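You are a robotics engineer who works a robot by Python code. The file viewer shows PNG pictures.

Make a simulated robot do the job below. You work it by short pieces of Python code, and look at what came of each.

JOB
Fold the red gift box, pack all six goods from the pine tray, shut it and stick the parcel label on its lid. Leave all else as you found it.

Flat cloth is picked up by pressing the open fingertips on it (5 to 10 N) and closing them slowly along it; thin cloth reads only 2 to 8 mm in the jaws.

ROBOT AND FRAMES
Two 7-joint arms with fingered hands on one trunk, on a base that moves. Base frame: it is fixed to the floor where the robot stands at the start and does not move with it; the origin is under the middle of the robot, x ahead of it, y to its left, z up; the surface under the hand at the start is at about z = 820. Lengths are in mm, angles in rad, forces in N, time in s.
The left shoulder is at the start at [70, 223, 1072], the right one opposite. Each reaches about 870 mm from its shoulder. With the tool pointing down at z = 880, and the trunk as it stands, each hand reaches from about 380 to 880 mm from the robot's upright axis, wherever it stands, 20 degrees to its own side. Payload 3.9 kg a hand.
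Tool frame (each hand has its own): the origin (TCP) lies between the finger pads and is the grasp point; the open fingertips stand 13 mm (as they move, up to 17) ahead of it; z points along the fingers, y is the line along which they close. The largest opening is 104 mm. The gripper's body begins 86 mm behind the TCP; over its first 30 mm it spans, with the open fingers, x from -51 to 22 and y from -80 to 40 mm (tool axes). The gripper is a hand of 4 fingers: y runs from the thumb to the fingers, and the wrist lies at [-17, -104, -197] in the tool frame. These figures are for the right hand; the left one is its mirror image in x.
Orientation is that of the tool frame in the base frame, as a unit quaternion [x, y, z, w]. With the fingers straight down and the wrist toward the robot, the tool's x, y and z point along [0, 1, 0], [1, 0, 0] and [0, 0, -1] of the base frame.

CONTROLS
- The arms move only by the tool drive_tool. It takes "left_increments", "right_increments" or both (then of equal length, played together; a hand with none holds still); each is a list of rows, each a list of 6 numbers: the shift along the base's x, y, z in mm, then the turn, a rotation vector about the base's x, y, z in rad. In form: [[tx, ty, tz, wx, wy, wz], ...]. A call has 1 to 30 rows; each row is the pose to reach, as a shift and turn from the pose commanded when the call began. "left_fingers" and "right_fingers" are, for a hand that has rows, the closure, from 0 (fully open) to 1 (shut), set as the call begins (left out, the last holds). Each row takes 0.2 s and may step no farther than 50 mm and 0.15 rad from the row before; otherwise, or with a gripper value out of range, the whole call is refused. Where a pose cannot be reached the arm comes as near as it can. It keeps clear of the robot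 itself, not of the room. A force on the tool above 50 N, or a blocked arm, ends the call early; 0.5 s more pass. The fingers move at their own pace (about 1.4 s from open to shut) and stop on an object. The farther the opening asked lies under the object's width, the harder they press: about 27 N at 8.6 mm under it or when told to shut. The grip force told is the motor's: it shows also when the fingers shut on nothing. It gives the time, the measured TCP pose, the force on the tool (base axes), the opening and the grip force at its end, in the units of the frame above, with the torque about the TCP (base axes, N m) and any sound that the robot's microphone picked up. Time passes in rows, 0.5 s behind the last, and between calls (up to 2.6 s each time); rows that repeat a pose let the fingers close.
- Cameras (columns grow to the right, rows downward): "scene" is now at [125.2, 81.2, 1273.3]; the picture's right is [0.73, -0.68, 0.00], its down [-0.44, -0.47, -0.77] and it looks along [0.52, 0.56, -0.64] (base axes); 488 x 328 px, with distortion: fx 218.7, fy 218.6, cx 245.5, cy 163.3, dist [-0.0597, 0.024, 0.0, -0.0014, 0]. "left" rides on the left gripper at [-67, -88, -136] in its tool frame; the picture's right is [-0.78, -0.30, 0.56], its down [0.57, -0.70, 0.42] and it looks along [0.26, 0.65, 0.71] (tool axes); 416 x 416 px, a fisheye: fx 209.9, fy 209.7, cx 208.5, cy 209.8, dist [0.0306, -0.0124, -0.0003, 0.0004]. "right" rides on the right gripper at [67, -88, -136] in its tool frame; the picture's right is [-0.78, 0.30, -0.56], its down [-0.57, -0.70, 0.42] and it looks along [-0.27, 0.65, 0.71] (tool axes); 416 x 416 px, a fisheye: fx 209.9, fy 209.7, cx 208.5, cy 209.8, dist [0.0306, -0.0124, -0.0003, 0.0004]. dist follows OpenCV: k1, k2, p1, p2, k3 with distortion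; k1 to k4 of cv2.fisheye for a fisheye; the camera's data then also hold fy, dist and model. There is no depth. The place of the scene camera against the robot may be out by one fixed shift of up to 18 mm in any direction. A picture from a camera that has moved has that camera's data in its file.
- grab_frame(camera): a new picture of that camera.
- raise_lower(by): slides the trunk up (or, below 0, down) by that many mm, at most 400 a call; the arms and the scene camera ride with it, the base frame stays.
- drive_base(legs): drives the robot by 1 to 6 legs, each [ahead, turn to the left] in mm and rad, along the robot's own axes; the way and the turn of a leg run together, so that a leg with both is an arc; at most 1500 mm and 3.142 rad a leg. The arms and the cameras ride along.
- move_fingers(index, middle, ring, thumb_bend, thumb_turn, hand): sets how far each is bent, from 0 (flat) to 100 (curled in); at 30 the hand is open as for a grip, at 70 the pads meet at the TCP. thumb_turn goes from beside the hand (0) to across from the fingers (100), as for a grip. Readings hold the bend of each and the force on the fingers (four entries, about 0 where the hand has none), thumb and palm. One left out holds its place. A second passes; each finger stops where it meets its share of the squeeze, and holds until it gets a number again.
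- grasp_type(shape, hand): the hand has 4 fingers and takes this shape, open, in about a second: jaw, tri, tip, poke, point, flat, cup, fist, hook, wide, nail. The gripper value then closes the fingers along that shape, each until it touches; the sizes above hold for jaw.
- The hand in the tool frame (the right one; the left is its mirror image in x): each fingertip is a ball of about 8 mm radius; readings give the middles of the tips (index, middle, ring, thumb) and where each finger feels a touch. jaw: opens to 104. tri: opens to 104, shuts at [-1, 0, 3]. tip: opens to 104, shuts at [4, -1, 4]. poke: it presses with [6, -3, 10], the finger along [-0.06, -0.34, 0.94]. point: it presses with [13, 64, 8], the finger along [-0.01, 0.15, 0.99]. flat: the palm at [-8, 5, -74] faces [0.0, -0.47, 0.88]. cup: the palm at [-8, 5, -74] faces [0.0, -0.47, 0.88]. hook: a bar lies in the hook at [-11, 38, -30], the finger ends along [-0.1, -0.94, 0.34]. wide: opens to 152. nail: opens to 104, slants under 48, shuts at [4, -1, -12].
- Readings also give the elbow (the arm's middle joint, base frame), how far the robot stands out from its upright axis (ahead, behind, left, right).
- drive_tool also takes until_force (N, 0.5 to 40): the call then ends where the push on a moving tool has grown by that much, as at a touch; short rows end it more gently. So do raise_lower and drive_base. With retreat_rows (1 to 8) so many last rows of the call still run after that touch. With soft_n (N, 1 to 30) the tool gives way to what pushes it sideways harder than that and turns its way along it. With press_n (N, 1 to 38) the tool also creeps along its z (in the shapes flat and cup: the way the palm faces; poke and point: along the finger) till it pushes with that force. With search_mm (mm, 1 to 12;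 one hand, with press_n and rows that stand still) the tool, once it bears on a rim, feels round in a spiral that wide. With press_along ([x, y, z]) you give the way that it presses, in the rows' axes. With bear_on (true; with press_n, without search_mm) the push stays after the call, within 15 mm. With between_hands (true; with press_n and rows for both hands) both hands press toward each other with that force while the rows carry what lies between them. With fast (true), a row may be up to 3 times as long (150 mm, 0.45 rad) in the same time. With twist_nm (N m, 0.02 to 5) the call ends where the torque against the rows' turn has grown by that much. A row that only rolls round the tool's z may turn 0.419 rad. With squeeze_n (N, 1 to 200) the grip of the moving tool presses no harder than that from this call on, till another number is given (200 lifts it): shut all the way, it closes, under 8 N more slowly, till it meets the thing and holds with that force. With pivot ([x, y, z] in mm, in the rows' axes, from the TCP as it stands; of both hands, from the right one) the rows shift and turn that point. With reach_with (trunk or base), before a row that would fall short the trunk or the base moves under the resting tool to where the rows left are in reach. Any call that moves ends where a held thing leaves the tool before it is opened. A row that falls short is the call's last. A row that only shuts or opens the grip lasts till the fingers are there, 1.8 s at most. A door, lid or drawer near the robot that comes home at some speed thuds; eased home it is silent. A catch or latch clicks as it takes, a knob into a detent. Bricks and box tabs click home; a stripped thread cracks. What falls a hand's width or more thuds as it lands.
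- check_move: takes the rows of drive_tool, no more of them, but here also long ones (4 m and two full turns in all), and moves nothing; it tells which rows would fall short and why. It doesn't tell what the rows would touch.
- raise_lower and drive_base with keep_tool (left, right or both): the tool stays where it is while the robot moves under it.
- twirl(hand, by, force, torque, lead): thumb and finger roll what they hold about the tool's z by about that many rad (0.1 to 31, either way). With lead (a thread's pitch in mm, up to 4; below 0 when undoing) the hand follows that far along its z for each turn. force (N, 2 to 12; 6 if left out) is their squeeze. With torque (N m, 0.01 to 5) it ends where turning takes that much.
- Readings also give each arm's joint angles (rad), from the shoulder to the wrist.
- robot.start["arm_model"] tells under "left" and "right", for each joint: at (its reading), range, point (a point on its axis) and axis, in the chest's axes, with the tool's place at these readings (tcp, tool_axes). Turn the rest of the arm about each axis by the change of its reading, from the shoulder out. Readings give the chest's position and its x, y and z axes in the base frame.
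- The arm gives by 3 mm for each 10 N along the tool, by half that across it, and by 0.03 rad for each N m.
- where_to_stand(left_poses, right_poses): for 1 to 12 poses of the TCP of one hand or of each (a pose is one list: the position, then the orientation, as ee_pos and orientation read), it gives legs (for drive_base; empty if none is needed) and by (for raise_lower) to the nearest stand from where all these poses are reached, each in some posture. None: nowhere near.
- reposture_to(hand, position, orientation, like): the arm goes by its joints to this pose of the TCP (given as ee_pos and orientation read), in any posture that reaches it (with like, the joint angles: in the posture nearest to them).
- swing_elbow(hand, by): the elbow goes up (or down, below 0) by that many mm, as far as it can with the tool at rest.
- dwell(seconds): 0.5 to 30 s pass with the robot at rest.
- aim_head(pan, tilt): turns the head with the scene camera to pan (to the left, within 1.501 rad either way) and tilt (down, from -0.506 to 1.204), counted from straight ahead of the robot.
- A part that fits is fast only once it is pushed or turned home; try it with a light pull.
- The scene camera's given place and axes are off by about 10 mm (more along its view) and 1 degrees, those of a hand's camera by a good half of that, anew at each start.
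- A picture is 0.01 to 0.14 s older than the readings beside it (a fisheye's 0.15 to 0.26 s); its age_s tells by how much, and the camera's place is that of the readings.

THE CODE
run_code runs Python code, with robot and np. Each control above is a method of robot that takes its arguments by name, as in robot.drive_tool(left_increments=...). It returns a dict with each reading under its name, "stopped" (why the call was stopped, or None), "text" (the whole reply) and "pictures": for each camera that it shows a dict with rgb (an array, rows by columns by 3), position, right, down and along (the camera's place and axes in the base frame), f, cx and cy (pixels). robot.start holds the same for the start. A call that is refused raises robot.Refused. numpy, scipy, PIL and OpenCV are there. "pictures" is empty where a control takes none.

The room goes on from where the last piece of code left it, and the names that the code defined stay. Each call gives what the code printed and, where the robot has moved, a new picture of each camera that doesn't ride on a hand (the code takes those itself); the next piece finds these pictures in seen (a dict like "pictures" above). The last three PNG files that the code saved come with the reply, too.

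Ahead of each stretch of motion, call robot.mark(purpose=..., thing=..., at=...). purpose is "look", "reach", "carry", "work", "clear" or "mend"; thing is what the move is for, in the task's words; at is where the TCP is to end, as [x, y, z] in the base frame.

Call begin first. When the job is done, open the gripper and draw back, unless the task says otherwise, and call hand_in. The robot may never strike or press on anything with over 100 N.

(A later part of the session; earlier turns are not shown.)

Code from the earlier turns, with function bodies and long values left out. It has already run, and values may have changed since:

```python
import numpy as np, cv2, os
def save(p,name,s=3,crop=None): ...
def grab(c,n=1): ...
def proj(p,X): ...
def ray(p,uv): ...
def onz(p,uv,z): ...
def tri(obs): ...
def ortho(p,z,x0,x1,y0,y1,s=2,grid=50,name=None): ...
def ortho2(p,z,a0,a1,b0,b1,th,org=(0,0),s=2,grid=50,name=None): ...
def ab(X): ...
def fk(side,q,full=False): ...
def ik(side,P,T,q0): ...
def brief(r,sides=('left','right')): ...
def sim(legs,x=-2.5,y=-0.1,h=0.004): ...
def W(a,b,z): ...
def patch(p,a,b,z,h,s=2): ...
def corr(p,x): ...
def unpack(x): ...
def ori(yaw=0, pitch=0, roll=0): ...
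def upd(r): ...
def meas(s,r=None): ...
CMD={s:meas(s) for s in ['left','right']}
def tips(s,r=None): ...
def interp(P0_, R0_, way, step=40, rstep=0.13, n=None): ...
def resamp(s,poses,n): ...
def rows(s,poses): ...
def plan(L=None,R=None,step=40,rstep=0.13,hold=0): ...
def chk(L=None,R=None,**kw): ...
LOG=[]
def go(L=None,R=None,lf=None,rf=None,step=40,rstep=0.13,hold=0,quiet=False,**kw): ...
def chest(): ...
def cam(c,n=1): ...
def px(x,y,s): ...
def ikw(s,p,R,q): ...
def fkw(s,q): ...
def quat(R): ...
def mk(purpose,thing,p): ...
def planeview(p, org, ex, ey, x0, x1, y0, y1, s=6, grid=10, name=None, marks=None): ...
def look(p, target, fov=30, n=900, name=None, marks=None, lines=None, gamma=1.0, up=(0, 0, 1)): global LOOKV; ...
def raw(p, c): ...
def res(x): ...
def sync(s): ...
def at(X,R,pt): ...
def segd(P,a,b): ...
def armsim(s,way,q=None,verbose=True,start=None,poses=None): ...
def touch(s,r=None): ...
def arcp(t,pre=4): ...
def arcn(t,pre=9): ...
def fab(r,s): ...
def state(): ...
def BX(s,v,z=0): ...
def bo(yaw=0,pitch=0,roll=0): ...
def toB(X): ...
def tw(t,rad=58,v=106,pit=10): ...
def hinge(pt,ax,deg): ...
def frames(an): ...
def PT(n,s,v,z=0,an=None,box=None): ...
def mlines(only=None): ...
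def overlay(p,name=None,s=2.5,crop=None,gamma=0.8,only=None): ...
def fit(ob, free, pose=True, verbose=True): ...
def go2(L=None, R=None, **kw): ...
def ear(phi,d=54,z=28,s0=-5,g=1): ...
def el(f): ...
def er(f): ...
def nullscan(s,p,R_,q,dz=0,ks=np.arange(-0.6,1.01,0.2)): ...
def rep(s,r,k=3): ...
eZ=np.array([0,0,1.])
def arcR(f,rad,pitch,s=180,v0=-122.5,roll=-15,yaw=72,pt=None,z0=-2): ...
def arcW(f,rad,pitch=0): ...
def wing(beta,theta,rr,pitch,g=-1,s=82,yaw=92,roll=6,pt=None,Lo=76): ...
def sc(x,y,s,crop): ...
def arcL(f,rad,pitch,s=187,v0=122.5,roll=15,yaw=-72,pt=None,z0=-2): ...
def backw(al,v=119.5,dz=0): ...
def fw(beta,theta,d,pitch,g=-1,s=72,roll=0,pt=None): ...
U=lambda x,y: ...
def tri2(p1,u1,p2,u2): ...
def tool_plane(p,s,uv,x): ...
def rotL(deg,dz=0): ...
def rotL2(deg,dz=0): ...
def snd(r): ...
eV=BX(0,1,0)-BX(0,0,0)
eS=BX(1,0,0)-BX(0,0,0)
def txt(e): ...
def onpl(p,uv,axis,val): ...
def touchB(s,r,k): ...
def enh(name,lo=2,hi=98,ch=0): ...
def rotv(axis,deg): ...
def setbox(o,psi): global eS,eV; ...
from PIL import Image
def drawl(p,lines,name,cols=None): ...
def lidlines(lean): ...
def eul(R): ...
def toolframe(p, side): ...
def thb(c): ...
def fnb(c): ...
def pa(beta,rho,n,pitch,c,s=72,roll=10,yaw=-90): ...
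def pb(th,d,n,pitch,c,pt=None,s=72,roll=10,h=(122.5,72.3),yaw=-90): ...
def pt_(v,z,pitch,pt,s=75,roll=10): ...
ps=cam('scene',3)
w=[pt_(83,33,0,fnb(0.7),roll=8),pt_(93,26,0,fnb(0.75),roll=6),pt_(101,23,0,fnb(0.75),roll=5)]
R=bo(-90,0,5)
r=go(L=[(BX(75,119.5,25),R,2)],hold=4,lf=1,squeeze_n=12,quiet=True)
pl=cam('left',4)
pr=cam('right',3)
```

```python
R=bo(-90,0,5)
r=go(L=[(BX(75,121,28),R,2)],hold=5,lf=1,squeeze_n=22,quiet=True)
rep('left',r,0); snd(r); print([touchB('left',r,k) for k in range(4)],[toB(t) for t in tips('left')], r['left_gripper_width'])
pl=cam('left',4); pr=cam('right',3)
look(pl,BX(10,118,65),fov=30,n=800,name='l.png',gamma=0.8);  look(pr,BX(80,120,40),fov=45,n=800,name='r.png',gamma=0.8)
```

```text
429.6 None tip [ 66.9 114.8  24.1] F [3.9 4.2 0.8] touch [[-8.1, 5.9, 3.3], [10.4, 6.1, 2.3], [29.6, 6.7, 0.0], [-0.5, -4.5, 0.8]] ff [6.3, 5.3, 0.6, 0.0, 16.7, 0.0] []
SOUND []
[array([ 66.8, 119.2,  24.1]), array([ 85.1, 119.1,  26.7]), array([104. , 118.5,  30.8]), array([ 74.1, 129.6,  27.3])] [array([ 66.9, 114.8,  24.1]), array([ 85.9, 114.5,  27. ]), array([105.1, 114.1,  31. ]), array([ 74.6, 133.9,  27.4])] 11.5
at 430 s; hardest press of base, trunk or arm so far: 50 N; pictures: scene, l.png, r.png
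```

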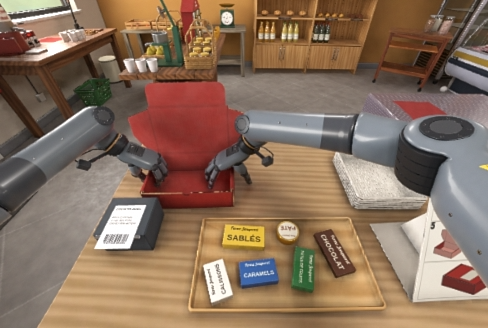

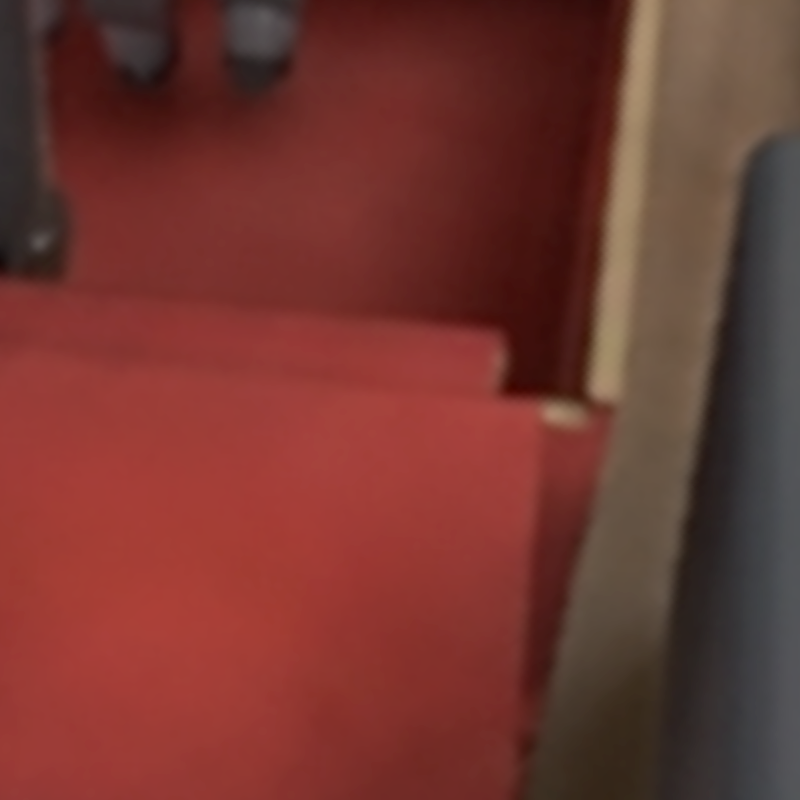

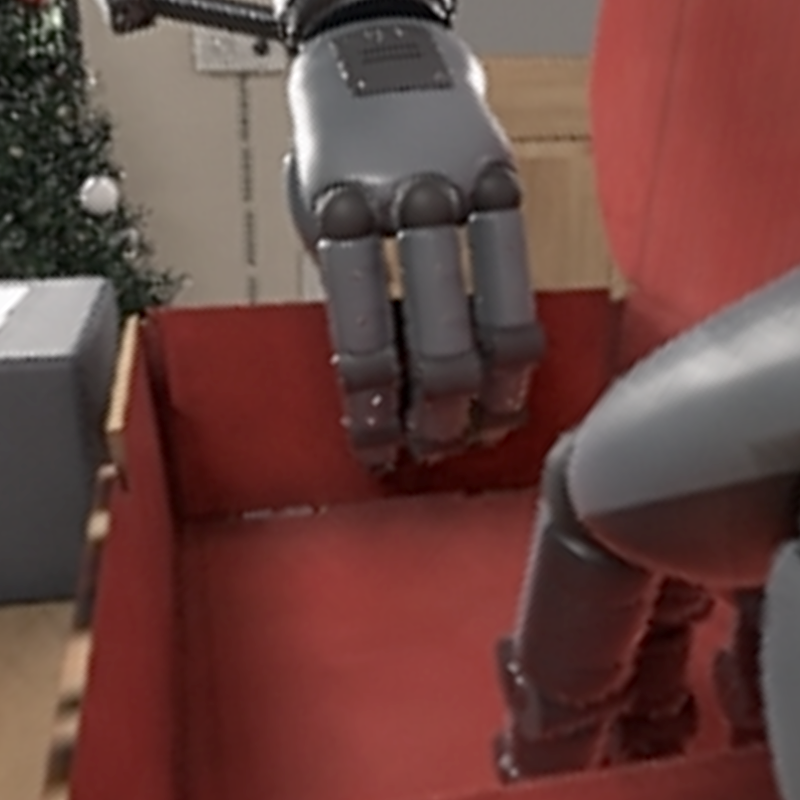

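```python
r=go(L=[(BX(75,123.5,25),R,1.5),(BX(75,124,17),R,1.5)],hold=1,lf=1,squeeze_n=7,quiet=True)
rep('left',r,0); snd(r); print([touchB('left',r,k) for k in range(4)],[toB(t) for t in tips('left')], r['left_gripper_width'])
pl=cam('left',4); pr=cam('right',3)
look(pl,BX(10,118,65),fov=30,n=800,name='l.png',gamma=0.8);  look(pr,BX(80,120,40),fov=45,n=800,name='r.png',gamma=0.8)
```

```text
434.2 None tip [ 66.3 113.5  15.1] F [-1.   1.   4.1] touch [[-7.4, 5.0, 3.0], [10.7, 5.3, 3.4], [30.2, 5.8, -0.2], [-1.1, -4.6, 1.8]] ff [0.5, 2.2, 0.9, 0.0, 4.7, 0.0] []
SOUND []
[array([ 66.8, 119.9,  15.3]), array([ 84.8, 119.6,  16.6]), array([103.9, 119.1,  21.9]), array([ 72.9, 129.5,  17.1])] [array([ 66.3, 113.5,  15.1]), array([ 85. , 113.2,  17.1]), array([103.1, 112.8,  22.2]), array([ 72.6, 136.3,  16.7])] 11.2
at 435 s; hardest press of base, trunk or arm so far: 50 N; pictures: scene, l.png, r.png
```

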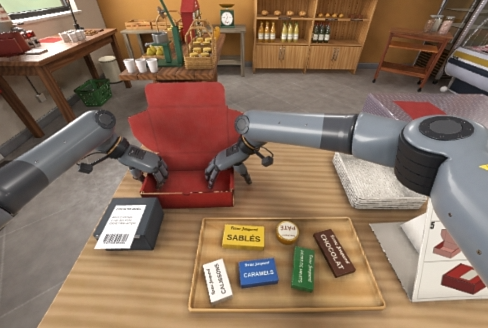

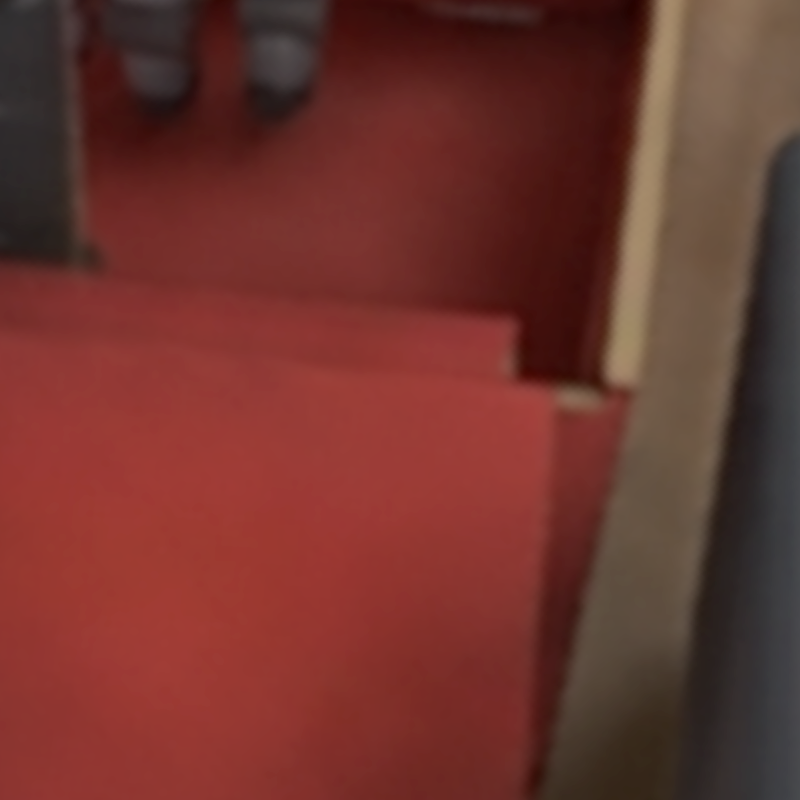

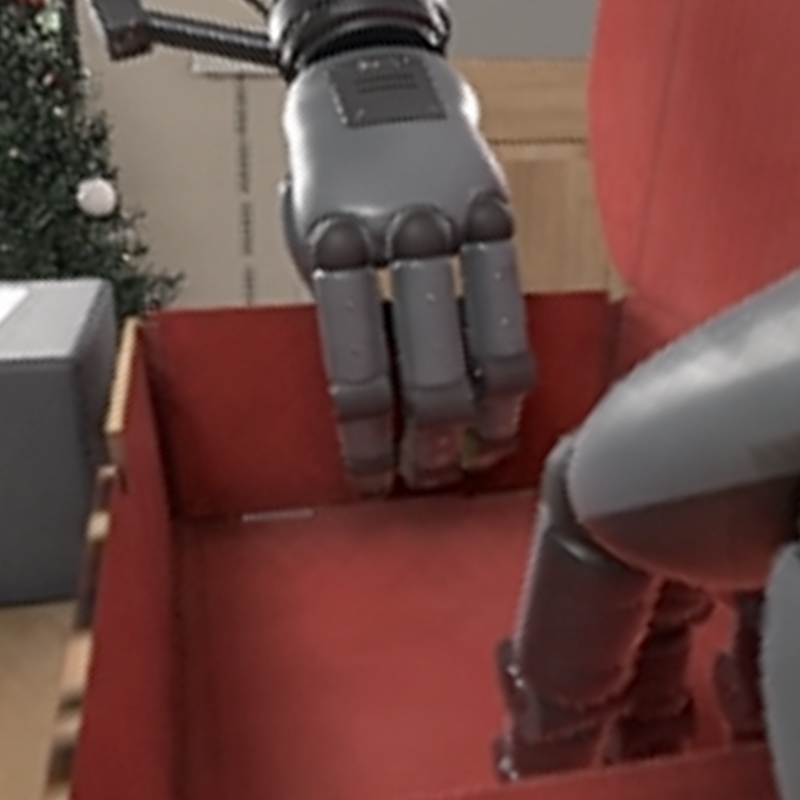

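```python
print(r['left_bend'])
b=r['left_bend']
r=robot.move_fingers(index=b[0]-4,middle=b[1]-4,ring=b[2]-4,hand='left'); upd(r); LOG.append(r)
rep('left',r,0); snd(r); print([touchB('left',r,k) for k in range(4)],[toB(t) for t in tips('left')], r['left_bend'])
pl=cam('left',4); pr=cam('right',3)
look(pl,BX(10,118,65),fov=30,n=800,name='l.png',gamma=0.8);  look(pr,BX(80,120,40),fov=45,n=800,name='r.png',gamma=0.8)
```

```text
[68.0, 68.0, 68.0, 67.0, 100.0]
437.6 None tip [ 66.6 107.9  12.4] F [-0.2  0.7  1.2] touch [None, None, None, [-0.4, -4.1, 2.1]] ff [0.0, 0.0, 0.0, 0.0, 0.9, 0.1] []
SOUND []
[None, None, None, array([ 73.7, 128.5,  13.6])] [array([ 66.6, 107.9,  12.4]), array([ 84.9, 107.6,  13.1]), array([104.9, 109.4,  18.8]), array([ 73.9, 136. ,  13.2])] [64.0, 64.0, 65.0, 65.0, 100.0]
at 438 s; hardest press of base, trunk or arm so far: 50 N; pictures: scene, l.png, r.png
```

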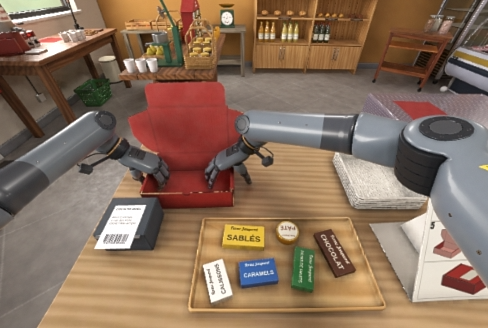

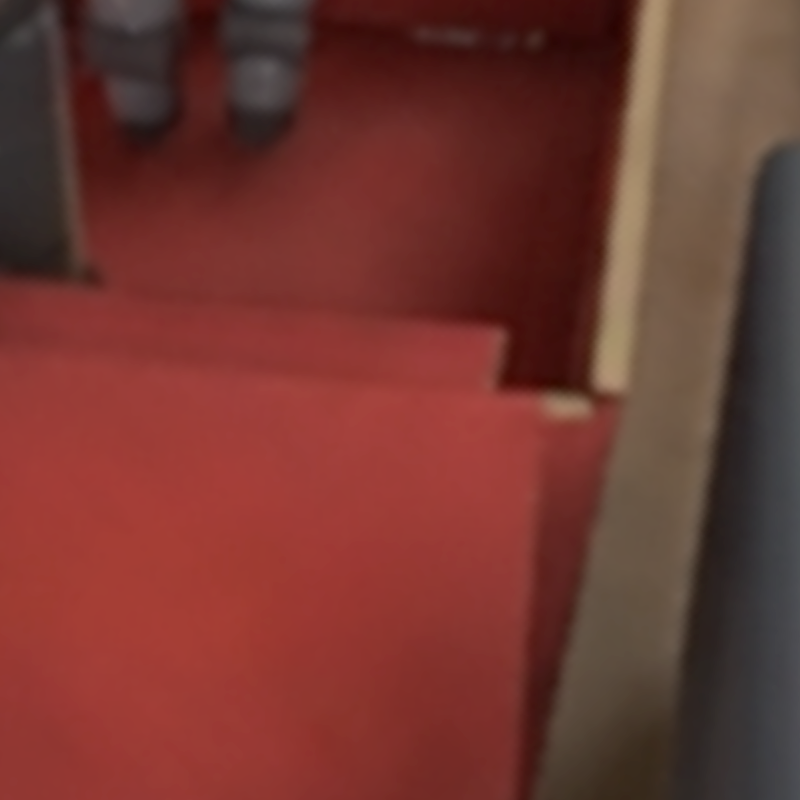

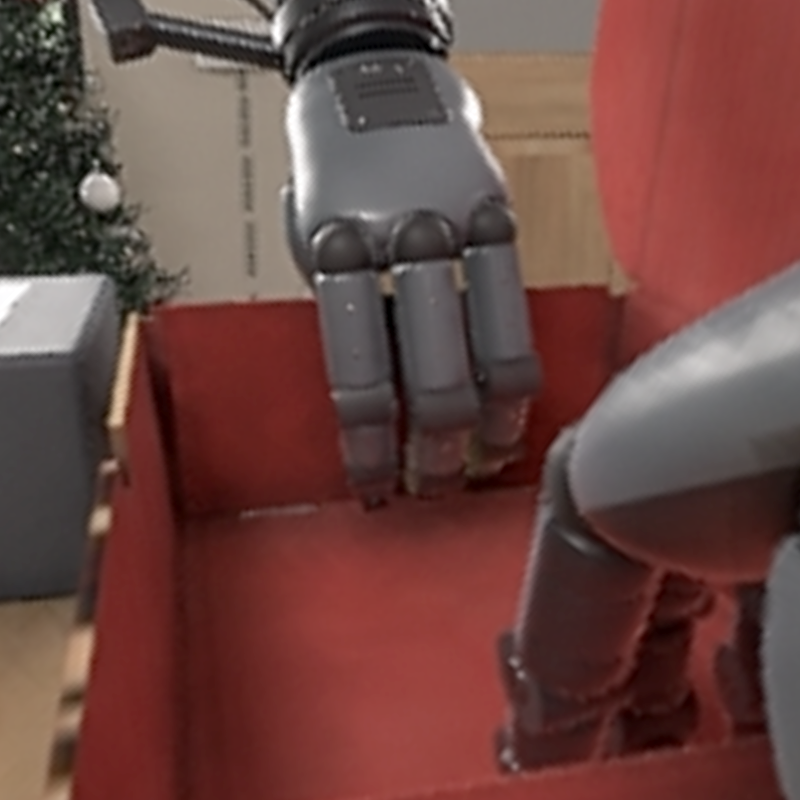

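```python
sync('left'); pL,RL=CMD['left']
PALM=np.array([8,5,-74.])
RF=bo(-90,28,0)
way=[(pL+np.array([0,1.5,15]),RL),(pL+np.array([0,2,72]),bo(-90,8,3)),(at(BX(80,123,165),RF,PALM),RF)]
print(chk(L=way+[(at(BX(80,123,70),RF,PALM),RF)])['text'][:80])
mk('reach','left inner wall: palm over its top',way[-1][0])
r=go2(L=way,lf=0.75,squeeze_n=200,quiet=True)
r=robot.grasp_type(shape='flat',hand='left'); upd(r); LOG.append(r); snd(r)
print([toB(t) for t in tips('left')], r['left_fingertips'])
pl=cam('left',3); pr=cam('right',3); ps=cam('scene',3)
look(pr,BX(80,100,100),fov=55,n=800,name='r.png',gamma=0.8); look(ps,BX(80,120,100),fov=40,n=800,name='s.png'); look(pl,BX(70,120,90),fov=80,n=800,name='l.png',gamma=0.8)
```

```text
every row is in reach
left fingertips at the last pose, as now bent (base frame): [[451.0, 639.0, 831.0], [468.0, 647.0, 830.0], [485.0, 658.0, 832.0], [448.0, 667.0, 818.0]]
every row is in reach
left fingertips at the last pose, as now bent (base frame)
SOUND []
[array([ 57.9,  21.6, 160.1]), array([ 84.5,  10.5, 160. ]), array([111.4,  21.8, 156.1]), array([ 25.8,  68. , 160.2])] [[-15.6, 93.1, -21.4], [10.9, 103.0, -16.1], [37.9, 91.3, -17.8], [-47.4, 51.9, -43.2]]
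at 443 s; hardest press of base, trunk or arm so far: 50 N; pictures: scene, r.png, s.png, l.png
```

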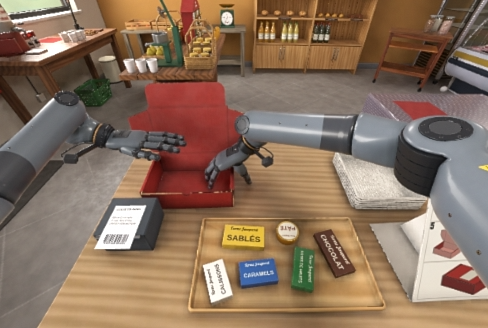

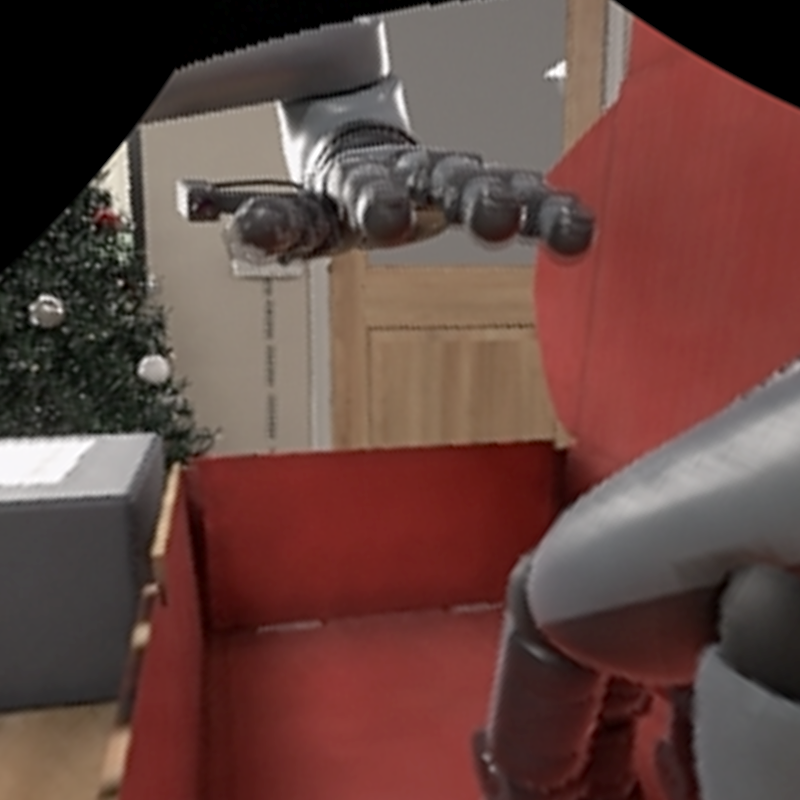

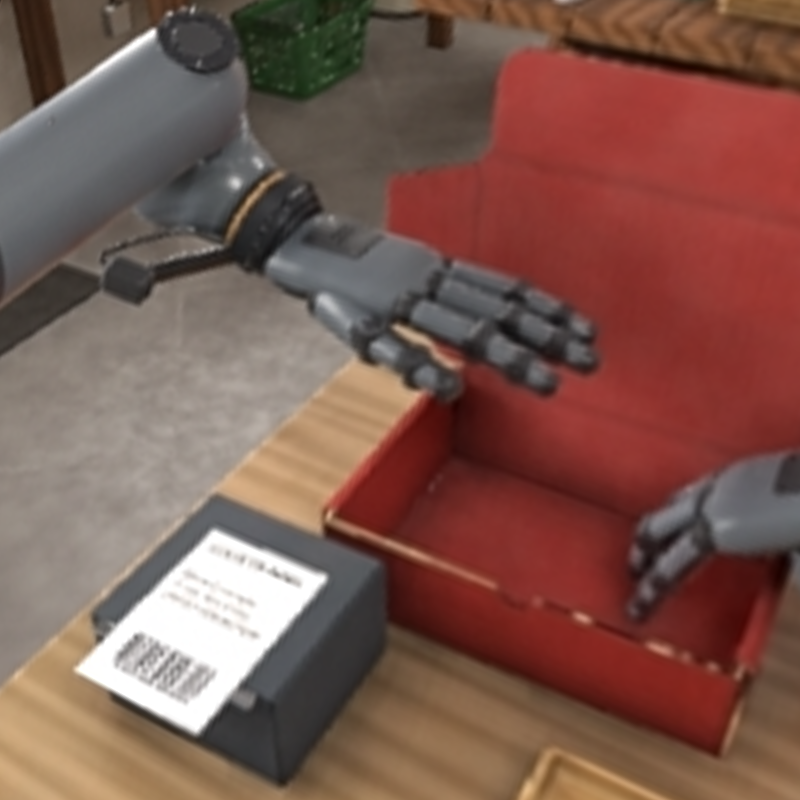

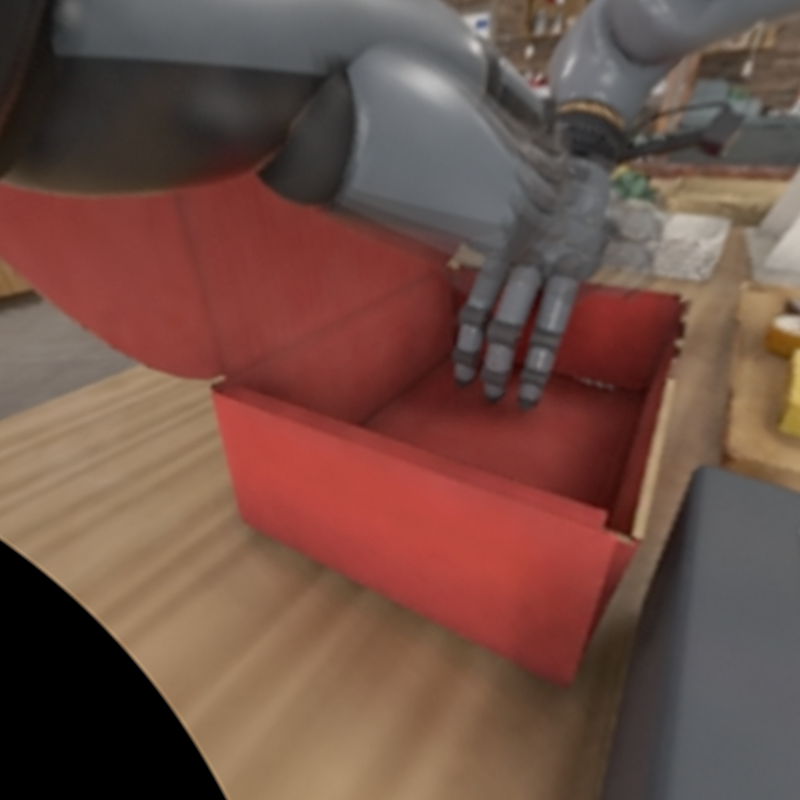

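```python
RF=bo(-90,28,-6)
sync('left')
mk('work','left inner wall: press its top down',at(BX(84,123,76),RF,PALM))
r=go(L=[(at(BX(84,123,100),RF,PALM),RF,30)],quiet=True)
r=go(L=[(at(BX(84,123,68),RF,PALM),RF,5)],until_force=4,quiet=True)
rep('left',r,3); snd(r); p,R=meas('left'); print(toB(p+R@PALM),[touchB('left',r,k) for k in range(4)], r['left_touch'] if 'left_touch' in r else None)
sync('left'); pL,_=CMD['left']
r=go(L=[(pL,RF)],hold=7,press_n=25,press_along=[0,0,-1],quiet=True)
rep('left',r,3); snd(r); p,R=meas('left'); print(toB(p+R@PALM),[touchB('left',r,k) for k in range(4)], r['left_ft_force'],r['left_torque'])
pl=cam('left',3); pr=cam('right',3)
look(pr,BX(80,120,50),fov=45,n=800,name='r.png',gamma=0.8); look(pl,BX(30,122,75),fov=50,n=800,name='l.png',gamma=0.8)
```

```text
445.8 stopped in row 6 (left hand): the force  tip [30.6 66.  86. ] F [0.2 0.6 1.1] touch [None, None, None, [-21.8, 2.1, -65.3]] ff [0.1, 0.0, 0.1, 0.0, 1.2, 0.0] ['heard: click, click']
SOUND ['heard: click, click']
[ 82.7 121.9  81.3] [None, None, None, array([ 52.2, 121.8,  75. ])] [None, None, None, [-21.8, 2.1, -65.3]]
447.7 None tip [31.3 66.  81.5] F [-2.8  0.1 19.4] touch [None, None, None, [-22.6, 2.0, -66.7]] ff [0.0, 0.1, 0.0, 0.1, 23.9, 0.0] []
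SOUND []
[ 83.3 122.1  77.9] [None, None, None, array([ 52.1, 122.8,  72.8])] [-6.1, -2.0, 23.6] [0.64, 0.29, 0.16]
at 448 s; hardest press of base, trunk or arm so far: 50 N; pictures: scene, r.png, l.png
```

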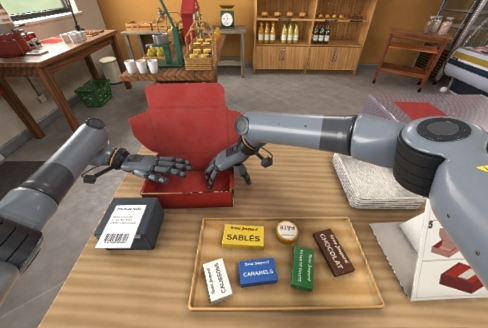

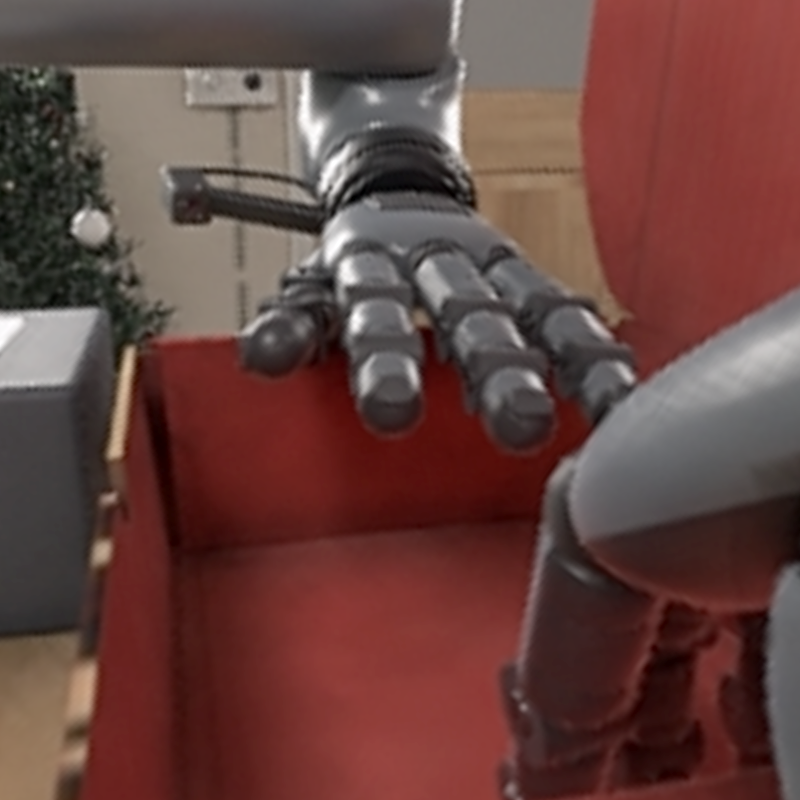

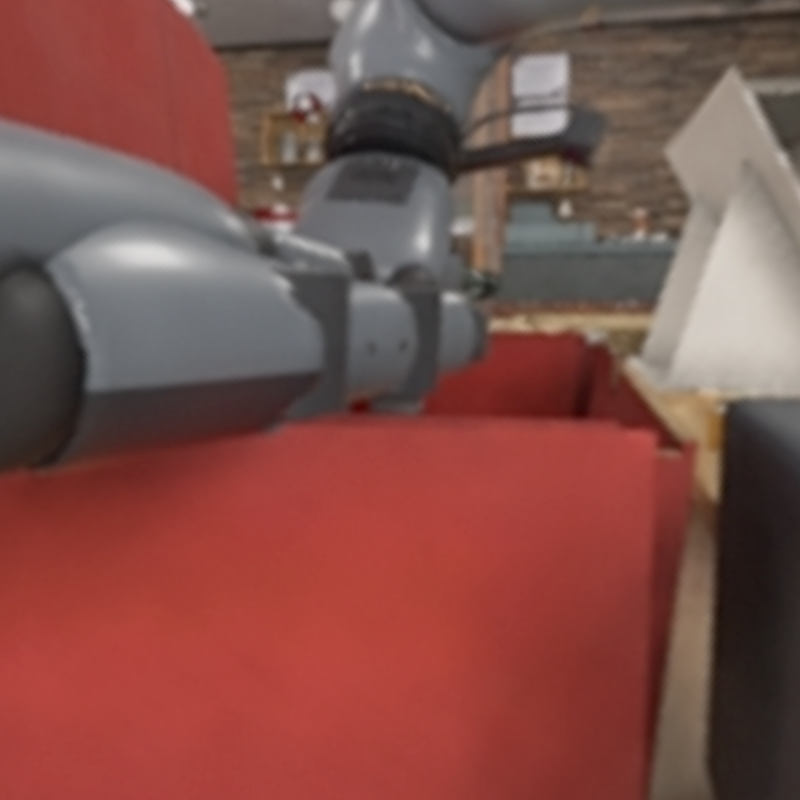

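```python
sync('left'); pL,_=CMD['left']
mk('clear','left side wall: lift the palm',pL+75*eZ)
r=go(L=[(pL+75*eZ,RF)],quiet=True); snd(r); sync('left')
pl=cam('left',8); pr=cam('right',8)
look(pr,BX(80,116,30),fov=36,n=800,name='r.png',gamma=0.7); look(pl,BX(60,-116,35),fov=28,n=800,name='l.png',gamma=0.7)
print(toB(ab(pl['position'])),toB(ab(pr['position'])))
```

```text
SOUND []
[  9.9 240.9 150. ] [  12.  -188.9  138.9]
at 450 s; hardest press of base, trunk or arm so far: 50 N; pictures: scene, r.png, l.png
```

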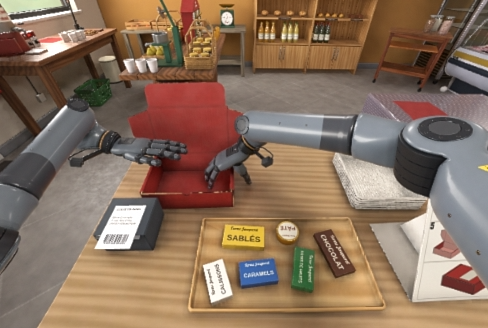

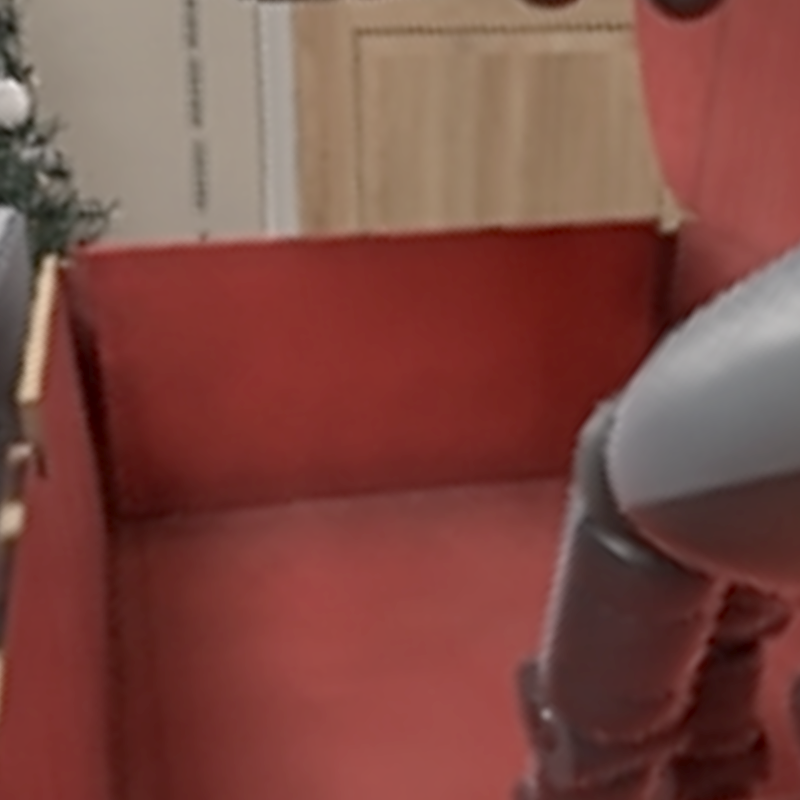

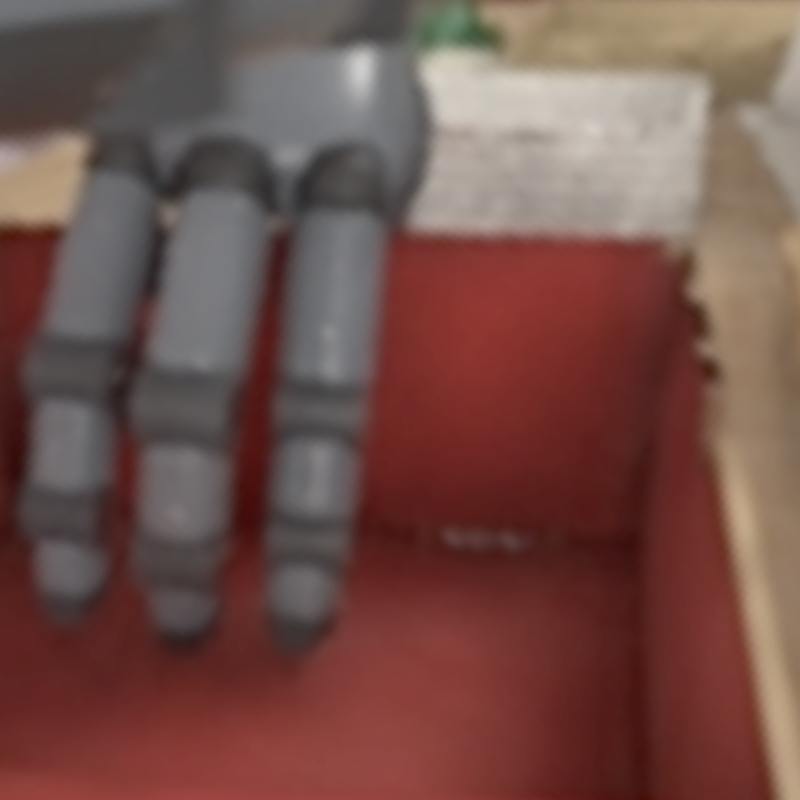

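```python
sync('right'); pR,RR=CMD['right']
RPK=bo(80,0,-12)
wr=[(pR+112*eZ,RR),(np.array([680,130,985.]),bo(86,-2,-8)),(np.array([665,45,1000.]),RPK)]
armsim('right',wr)
RF2=bo(-90,29,-10)
wl=[(CMD['left'][0],RF),(at(BX(90,60,150),RF,PALM),RF),(at(BX(95,-118,112),RF2,PALM),RF2)]
p,R=at(BX(95,-118,78),RF2,PALM),RF2
print('cam',toB(p+R@np.array([-67,-88,-136.])),'ring',toB(p+R@np.array([38,91,-18.])))
print(chk(L=wl+[(p,R)])['text'][:60])
mk('clear','box floor: right hand draws off',wr[-1][0])
r=go(R=wr[:1],quiet=True); snd(r); print([toB(t) for t in tips('right')])
sync('right')
mk('reach','right inner wall: palm over its top',wl[-1][0])
r=go(L=wl,R=[(CMD['right'][0]+np.array([0,-35,22]),RR)]+wr[1:],quiet=True); snd(r)
pl=cam('left',4); pr=cam('right',4)
look(pl,BX(60,-116,55),fov=70,n=800,name='l.png',gamma=0.7); save(pr,'r.png',2)
```

```text
[680. 242. 910.] e0 el[ 422.  -74. 1189.] wr[ 687.  143. 1110.] card148 [ 1.64  0.59 -1.54  1.24  2.22 -0.9  -0.88]
[680. 205. 960.] e0 el[ 408. -109. 1219.] wr[ 679.  106. 1160.] card158 [ 1.7   0.75 -1.54  1.37  2.23 -0.92 -0.84]
[680. 130. 985.] e0 el[ 378. -165. 1237.] wr[ 664.   33. 1185.] card158 [ 1.72  0.97 -1.56  1.53  2.22 -0.91 -0.85]
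[ 665.   45. 1000.] e0 el[ 323. -228. 1247.] wr[ 625.  -54. 1196.] card143 [ 1.72  1.26 -1.59  1.74  2.2  -0.83 -0.85]
cam [31.9 -0.7 97.7] ring [ 114.8 -222.5   66.9]
every row is in reach
left fingertips at the last pose, as now bent (base frame): [[566.0, 367.0, 905.0], [596.0, 364.0, 902.0], [619.0, 382.0, 897.0], [529.0, 402.0, 910.0]]
every row is in reach
left fingertips at the last pose, as n
SOUND []
[array([ 71.7, -49.4, 102.9]), array([ 94.3, -47.8, 102.1]), array([117.7, -47. , 105.3]), array([  85.7, -167.6,  113.1])]
SOUND []
at 456 s; hardest press of base, trunk or arm so far: 50 N; pictures: scene, l.png, r.png
```

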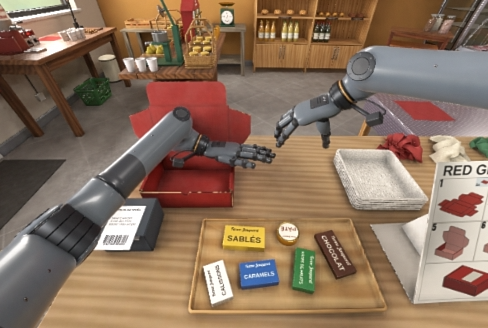

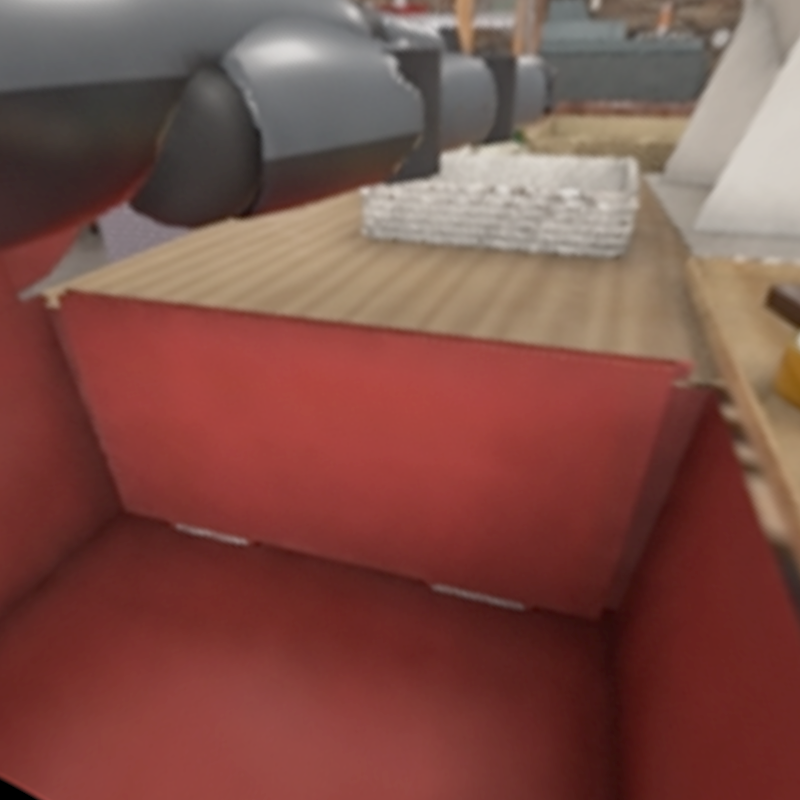

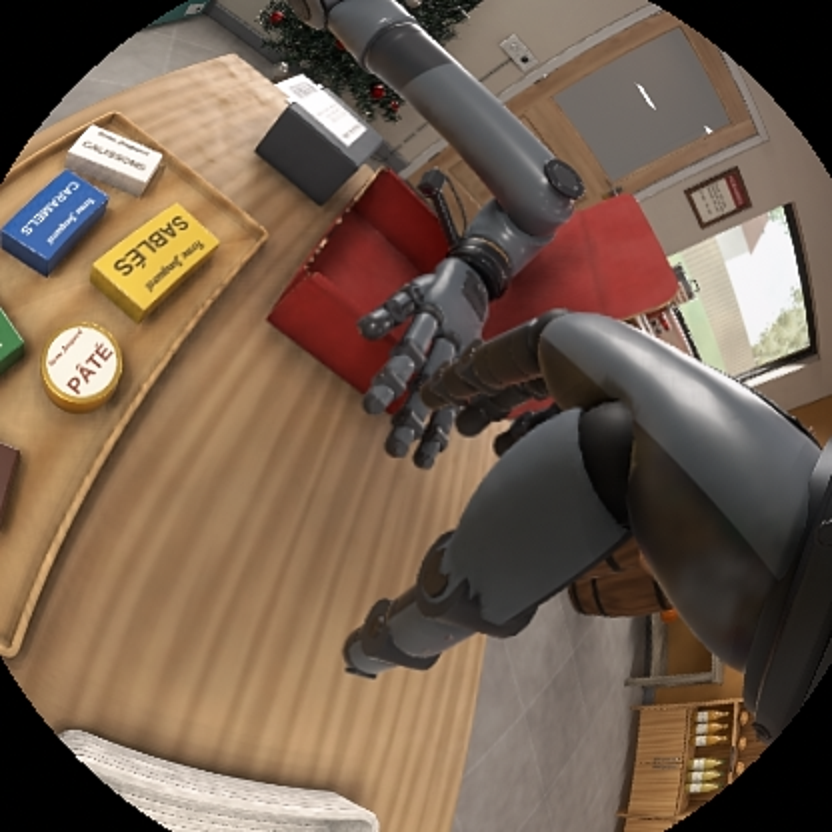

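```python
mk('work','right inner wall: press its top down',at(BX(95,-118,76),RF2,PALM))
r=go(L=[(at(BX(95,-118,68),RF2,PALM),RF2,5)],until_force=5,quiet=True)
rep('left',r,3); snd(r); p,R=meas('left'); print(toB(p+R@PALM),[touchB('left',r,k) for k in range(4)])
sync('left'); pL,_=CMD['left']
r=go(L=[(pL,RF2)],hold=9,press_n=34,press_along=[0,0,-1],quiet=True)
rep('left',r,3); snd(r); p,R=meas('left'); print(toB(p+R@PALM),[touchB('left',r,k) for k in range(4)], r['left_ft_force'],r['left_torque'])
pl=cam('left',3); PRg=cam('right',6); PSg=cam('scene',6)
look(pl,BX(70,-116,40),fov=75,n=800,name='l.png',gamma=0.7)
```

```text
458.4 stopped in row 9 (left hand): the force  tip [  43.5 -174.    89.2] F [-0.6  0.2  2.2] touch [None, None, None, [-17.8, -4.2, -69.5]] ff [0.0, 0.0, 0.0, 0.0, 1.8, 0.0] []
SOUND []
[  95.8 -120.6   80.7] [None, None, None, array([  69.6, -112.5,   76.4])]
460.9 None tip [  44.  -174.5   84.1] F [-1.8  1.9 27.4] touch [None, None, None, [-19.1, -3.1, -69.3]] ff [0.0, 0.1, 0.0, 0.1, 32.6, 0.0] []
SOUND []
[  96.2 -121.3   76.3] [None, None, None, array([  68.7, -114.2,   72.6])] [-6.6, -0.7, 32.3] [1.04, 0.32, 0.22]
at 462 s; hardest press of base, trunk or arm so far: 50 N; pictures: scene, l.png
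```

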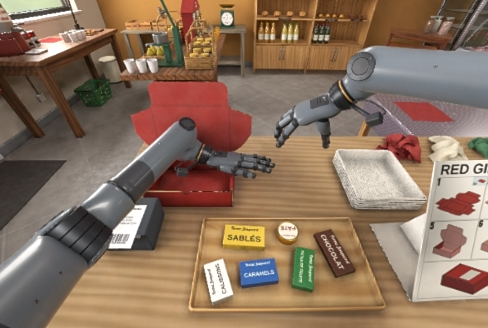

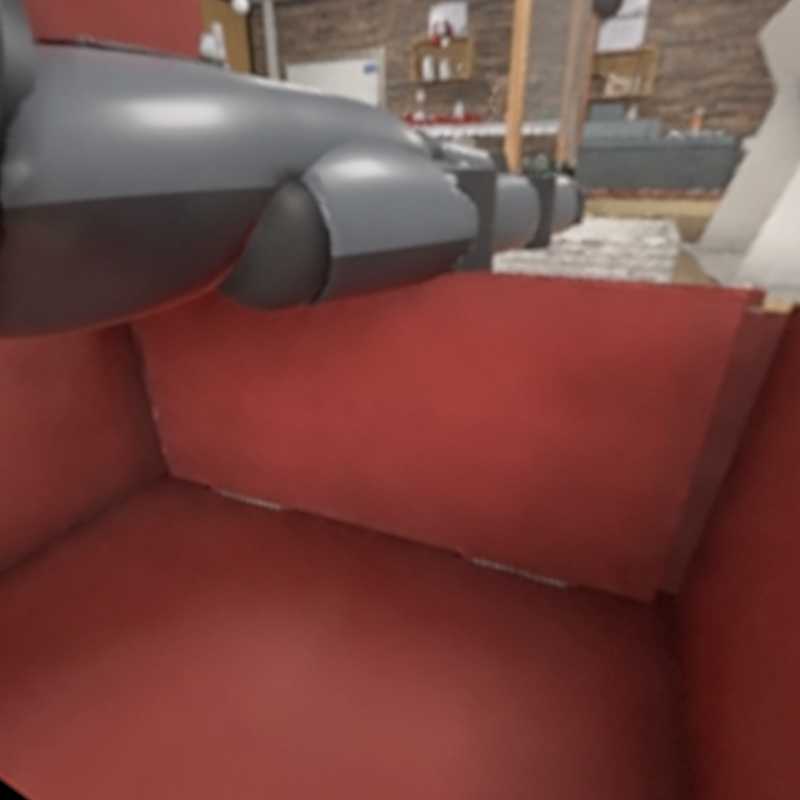

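```python
PLa=cam('left',12)
print(toB(ab(PLa['position'])))
look(PLa,BX(30,-112,3),fov=26,n=900,name='l.png',gamma=0.6)
planeview(PLa,BX(0,0,0),eS,eV,-10,170,-135,-90,s=6,grid=5,name='l2.png')
im=np.array(Image.open('l2.png')).astype(float); Image.fromarray(np.clip((im/255)**0.6*300,0,255).astype('uint8')).save('l2.png')
```

```text
[27.5 -1.6 91.9]
at 464 s; hardest press of base, trunk or arm so far: 50 N; pictures: l.png, l2.png
```

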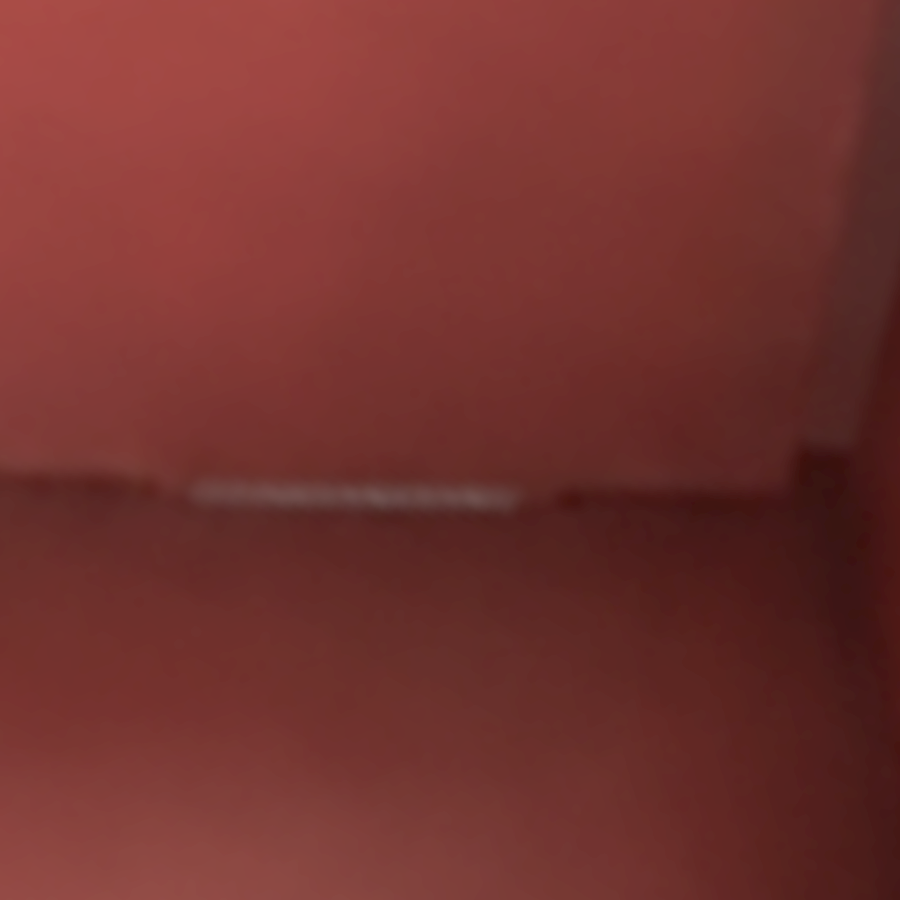

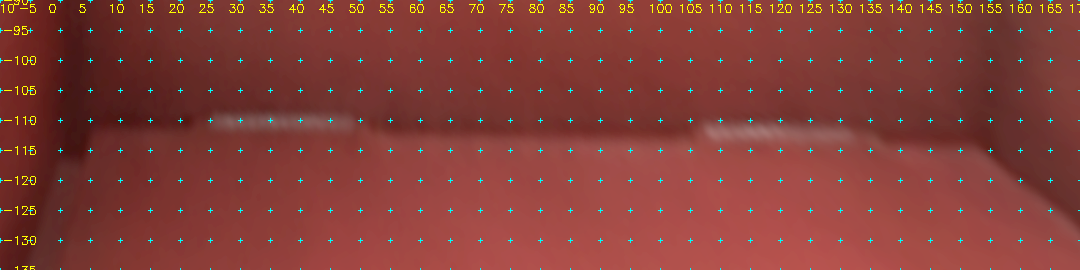

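```python
p,R=meas('left'); c=BX(68.7,-111,73); ct_=R.T@(c-p)
RF3=bo(-90,40,-12)
p3=c-RF3@ct_
print('cam',toB(p3+RF3@np.array([-67,-88,-136.])),'wrist',toB(p3+RF3@np.array([17,-104,-197.])))
sync('left'); armsim('left',[(p3,RF3)])
```

```text
cam [35.7 -0.8 76.3] wrist [130.5  38.6  98.3]
[672. 191. 838.] e0 el[ 387.  469. 1004.] wr[723. 385. 937.] card592 [ 0.95  0.4  -0.54  0.87  2.01 -1.37 -1.3 ]
[671. 185. 843.] e0 el[ 390.  457. 1004.] wr[724. 387. 920.] card591 [ 0.96  0.36 -0.48  0.77  2.07 -1.43 -1.38]
at 464 s; hardest press of base, trunk or arm so far: 50 N; pictures: none, as the robot has not moved
```

```python
RF3=bo(-87,37,-10)
p3=c-RF3@ct_
print('cam',toB(p3+RF3@np.array([-67,-88,-136.])),'wrist',toB(p3+RF3@np.array([17,-104,-197.])))
r=go(L=[(p3+2*eV,RF3)],rstep=0.03,hold=5,press_n=38,press_along=[0,0,-1],quiet=True)
rep('left',r,3); snd(r); p,R=meas('left'); print(toB(p+R@PALM),[touchB('left',r,k) for k in range(4)], r['left_ft_force'],r['left_torque'])
PLb=cam('left',10)
planeview(PLb,BX(0,0,0),eS,eV,-10,170,-135,-90,s=6,grid=5,name='l2.png')
im=np.array(Image.open('l2.png')).astype(float); Image.fromarray(np.clip((im/255)**0.6*300,0,255).astype('uint8')).save('l2.png')
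look(PLb,BX(70,-116,40),fov=75,n=800,name='l.png',gamma=0.7); print(toB(ab(PLb['position'])))
```

```text
cam [27.5 -3.9 81.1] wrist [118.6  41.1 107.8]
468.7 None tip [  48.3 -172.4   91.6] F [ 1.5  0.6 38.7] touch [None, None, None, [-20.8, -4.5, -70.5]] ff [0.1, 0.0, 0.0, 0.0, 38.4, 0.0] []
SOUND []
[  97.8 -118.4   76. ] [None, None, None, array([  68.4, -111.3,   71.8])] [1.0, 1.2, 38.5] [1.44, 1.15, -0.06]
[21.7 -1.4 74.9]
at 469 s; hardest press of base, trunk or arm so far: 50 N; pictures: scene, l2.png, l.png
```

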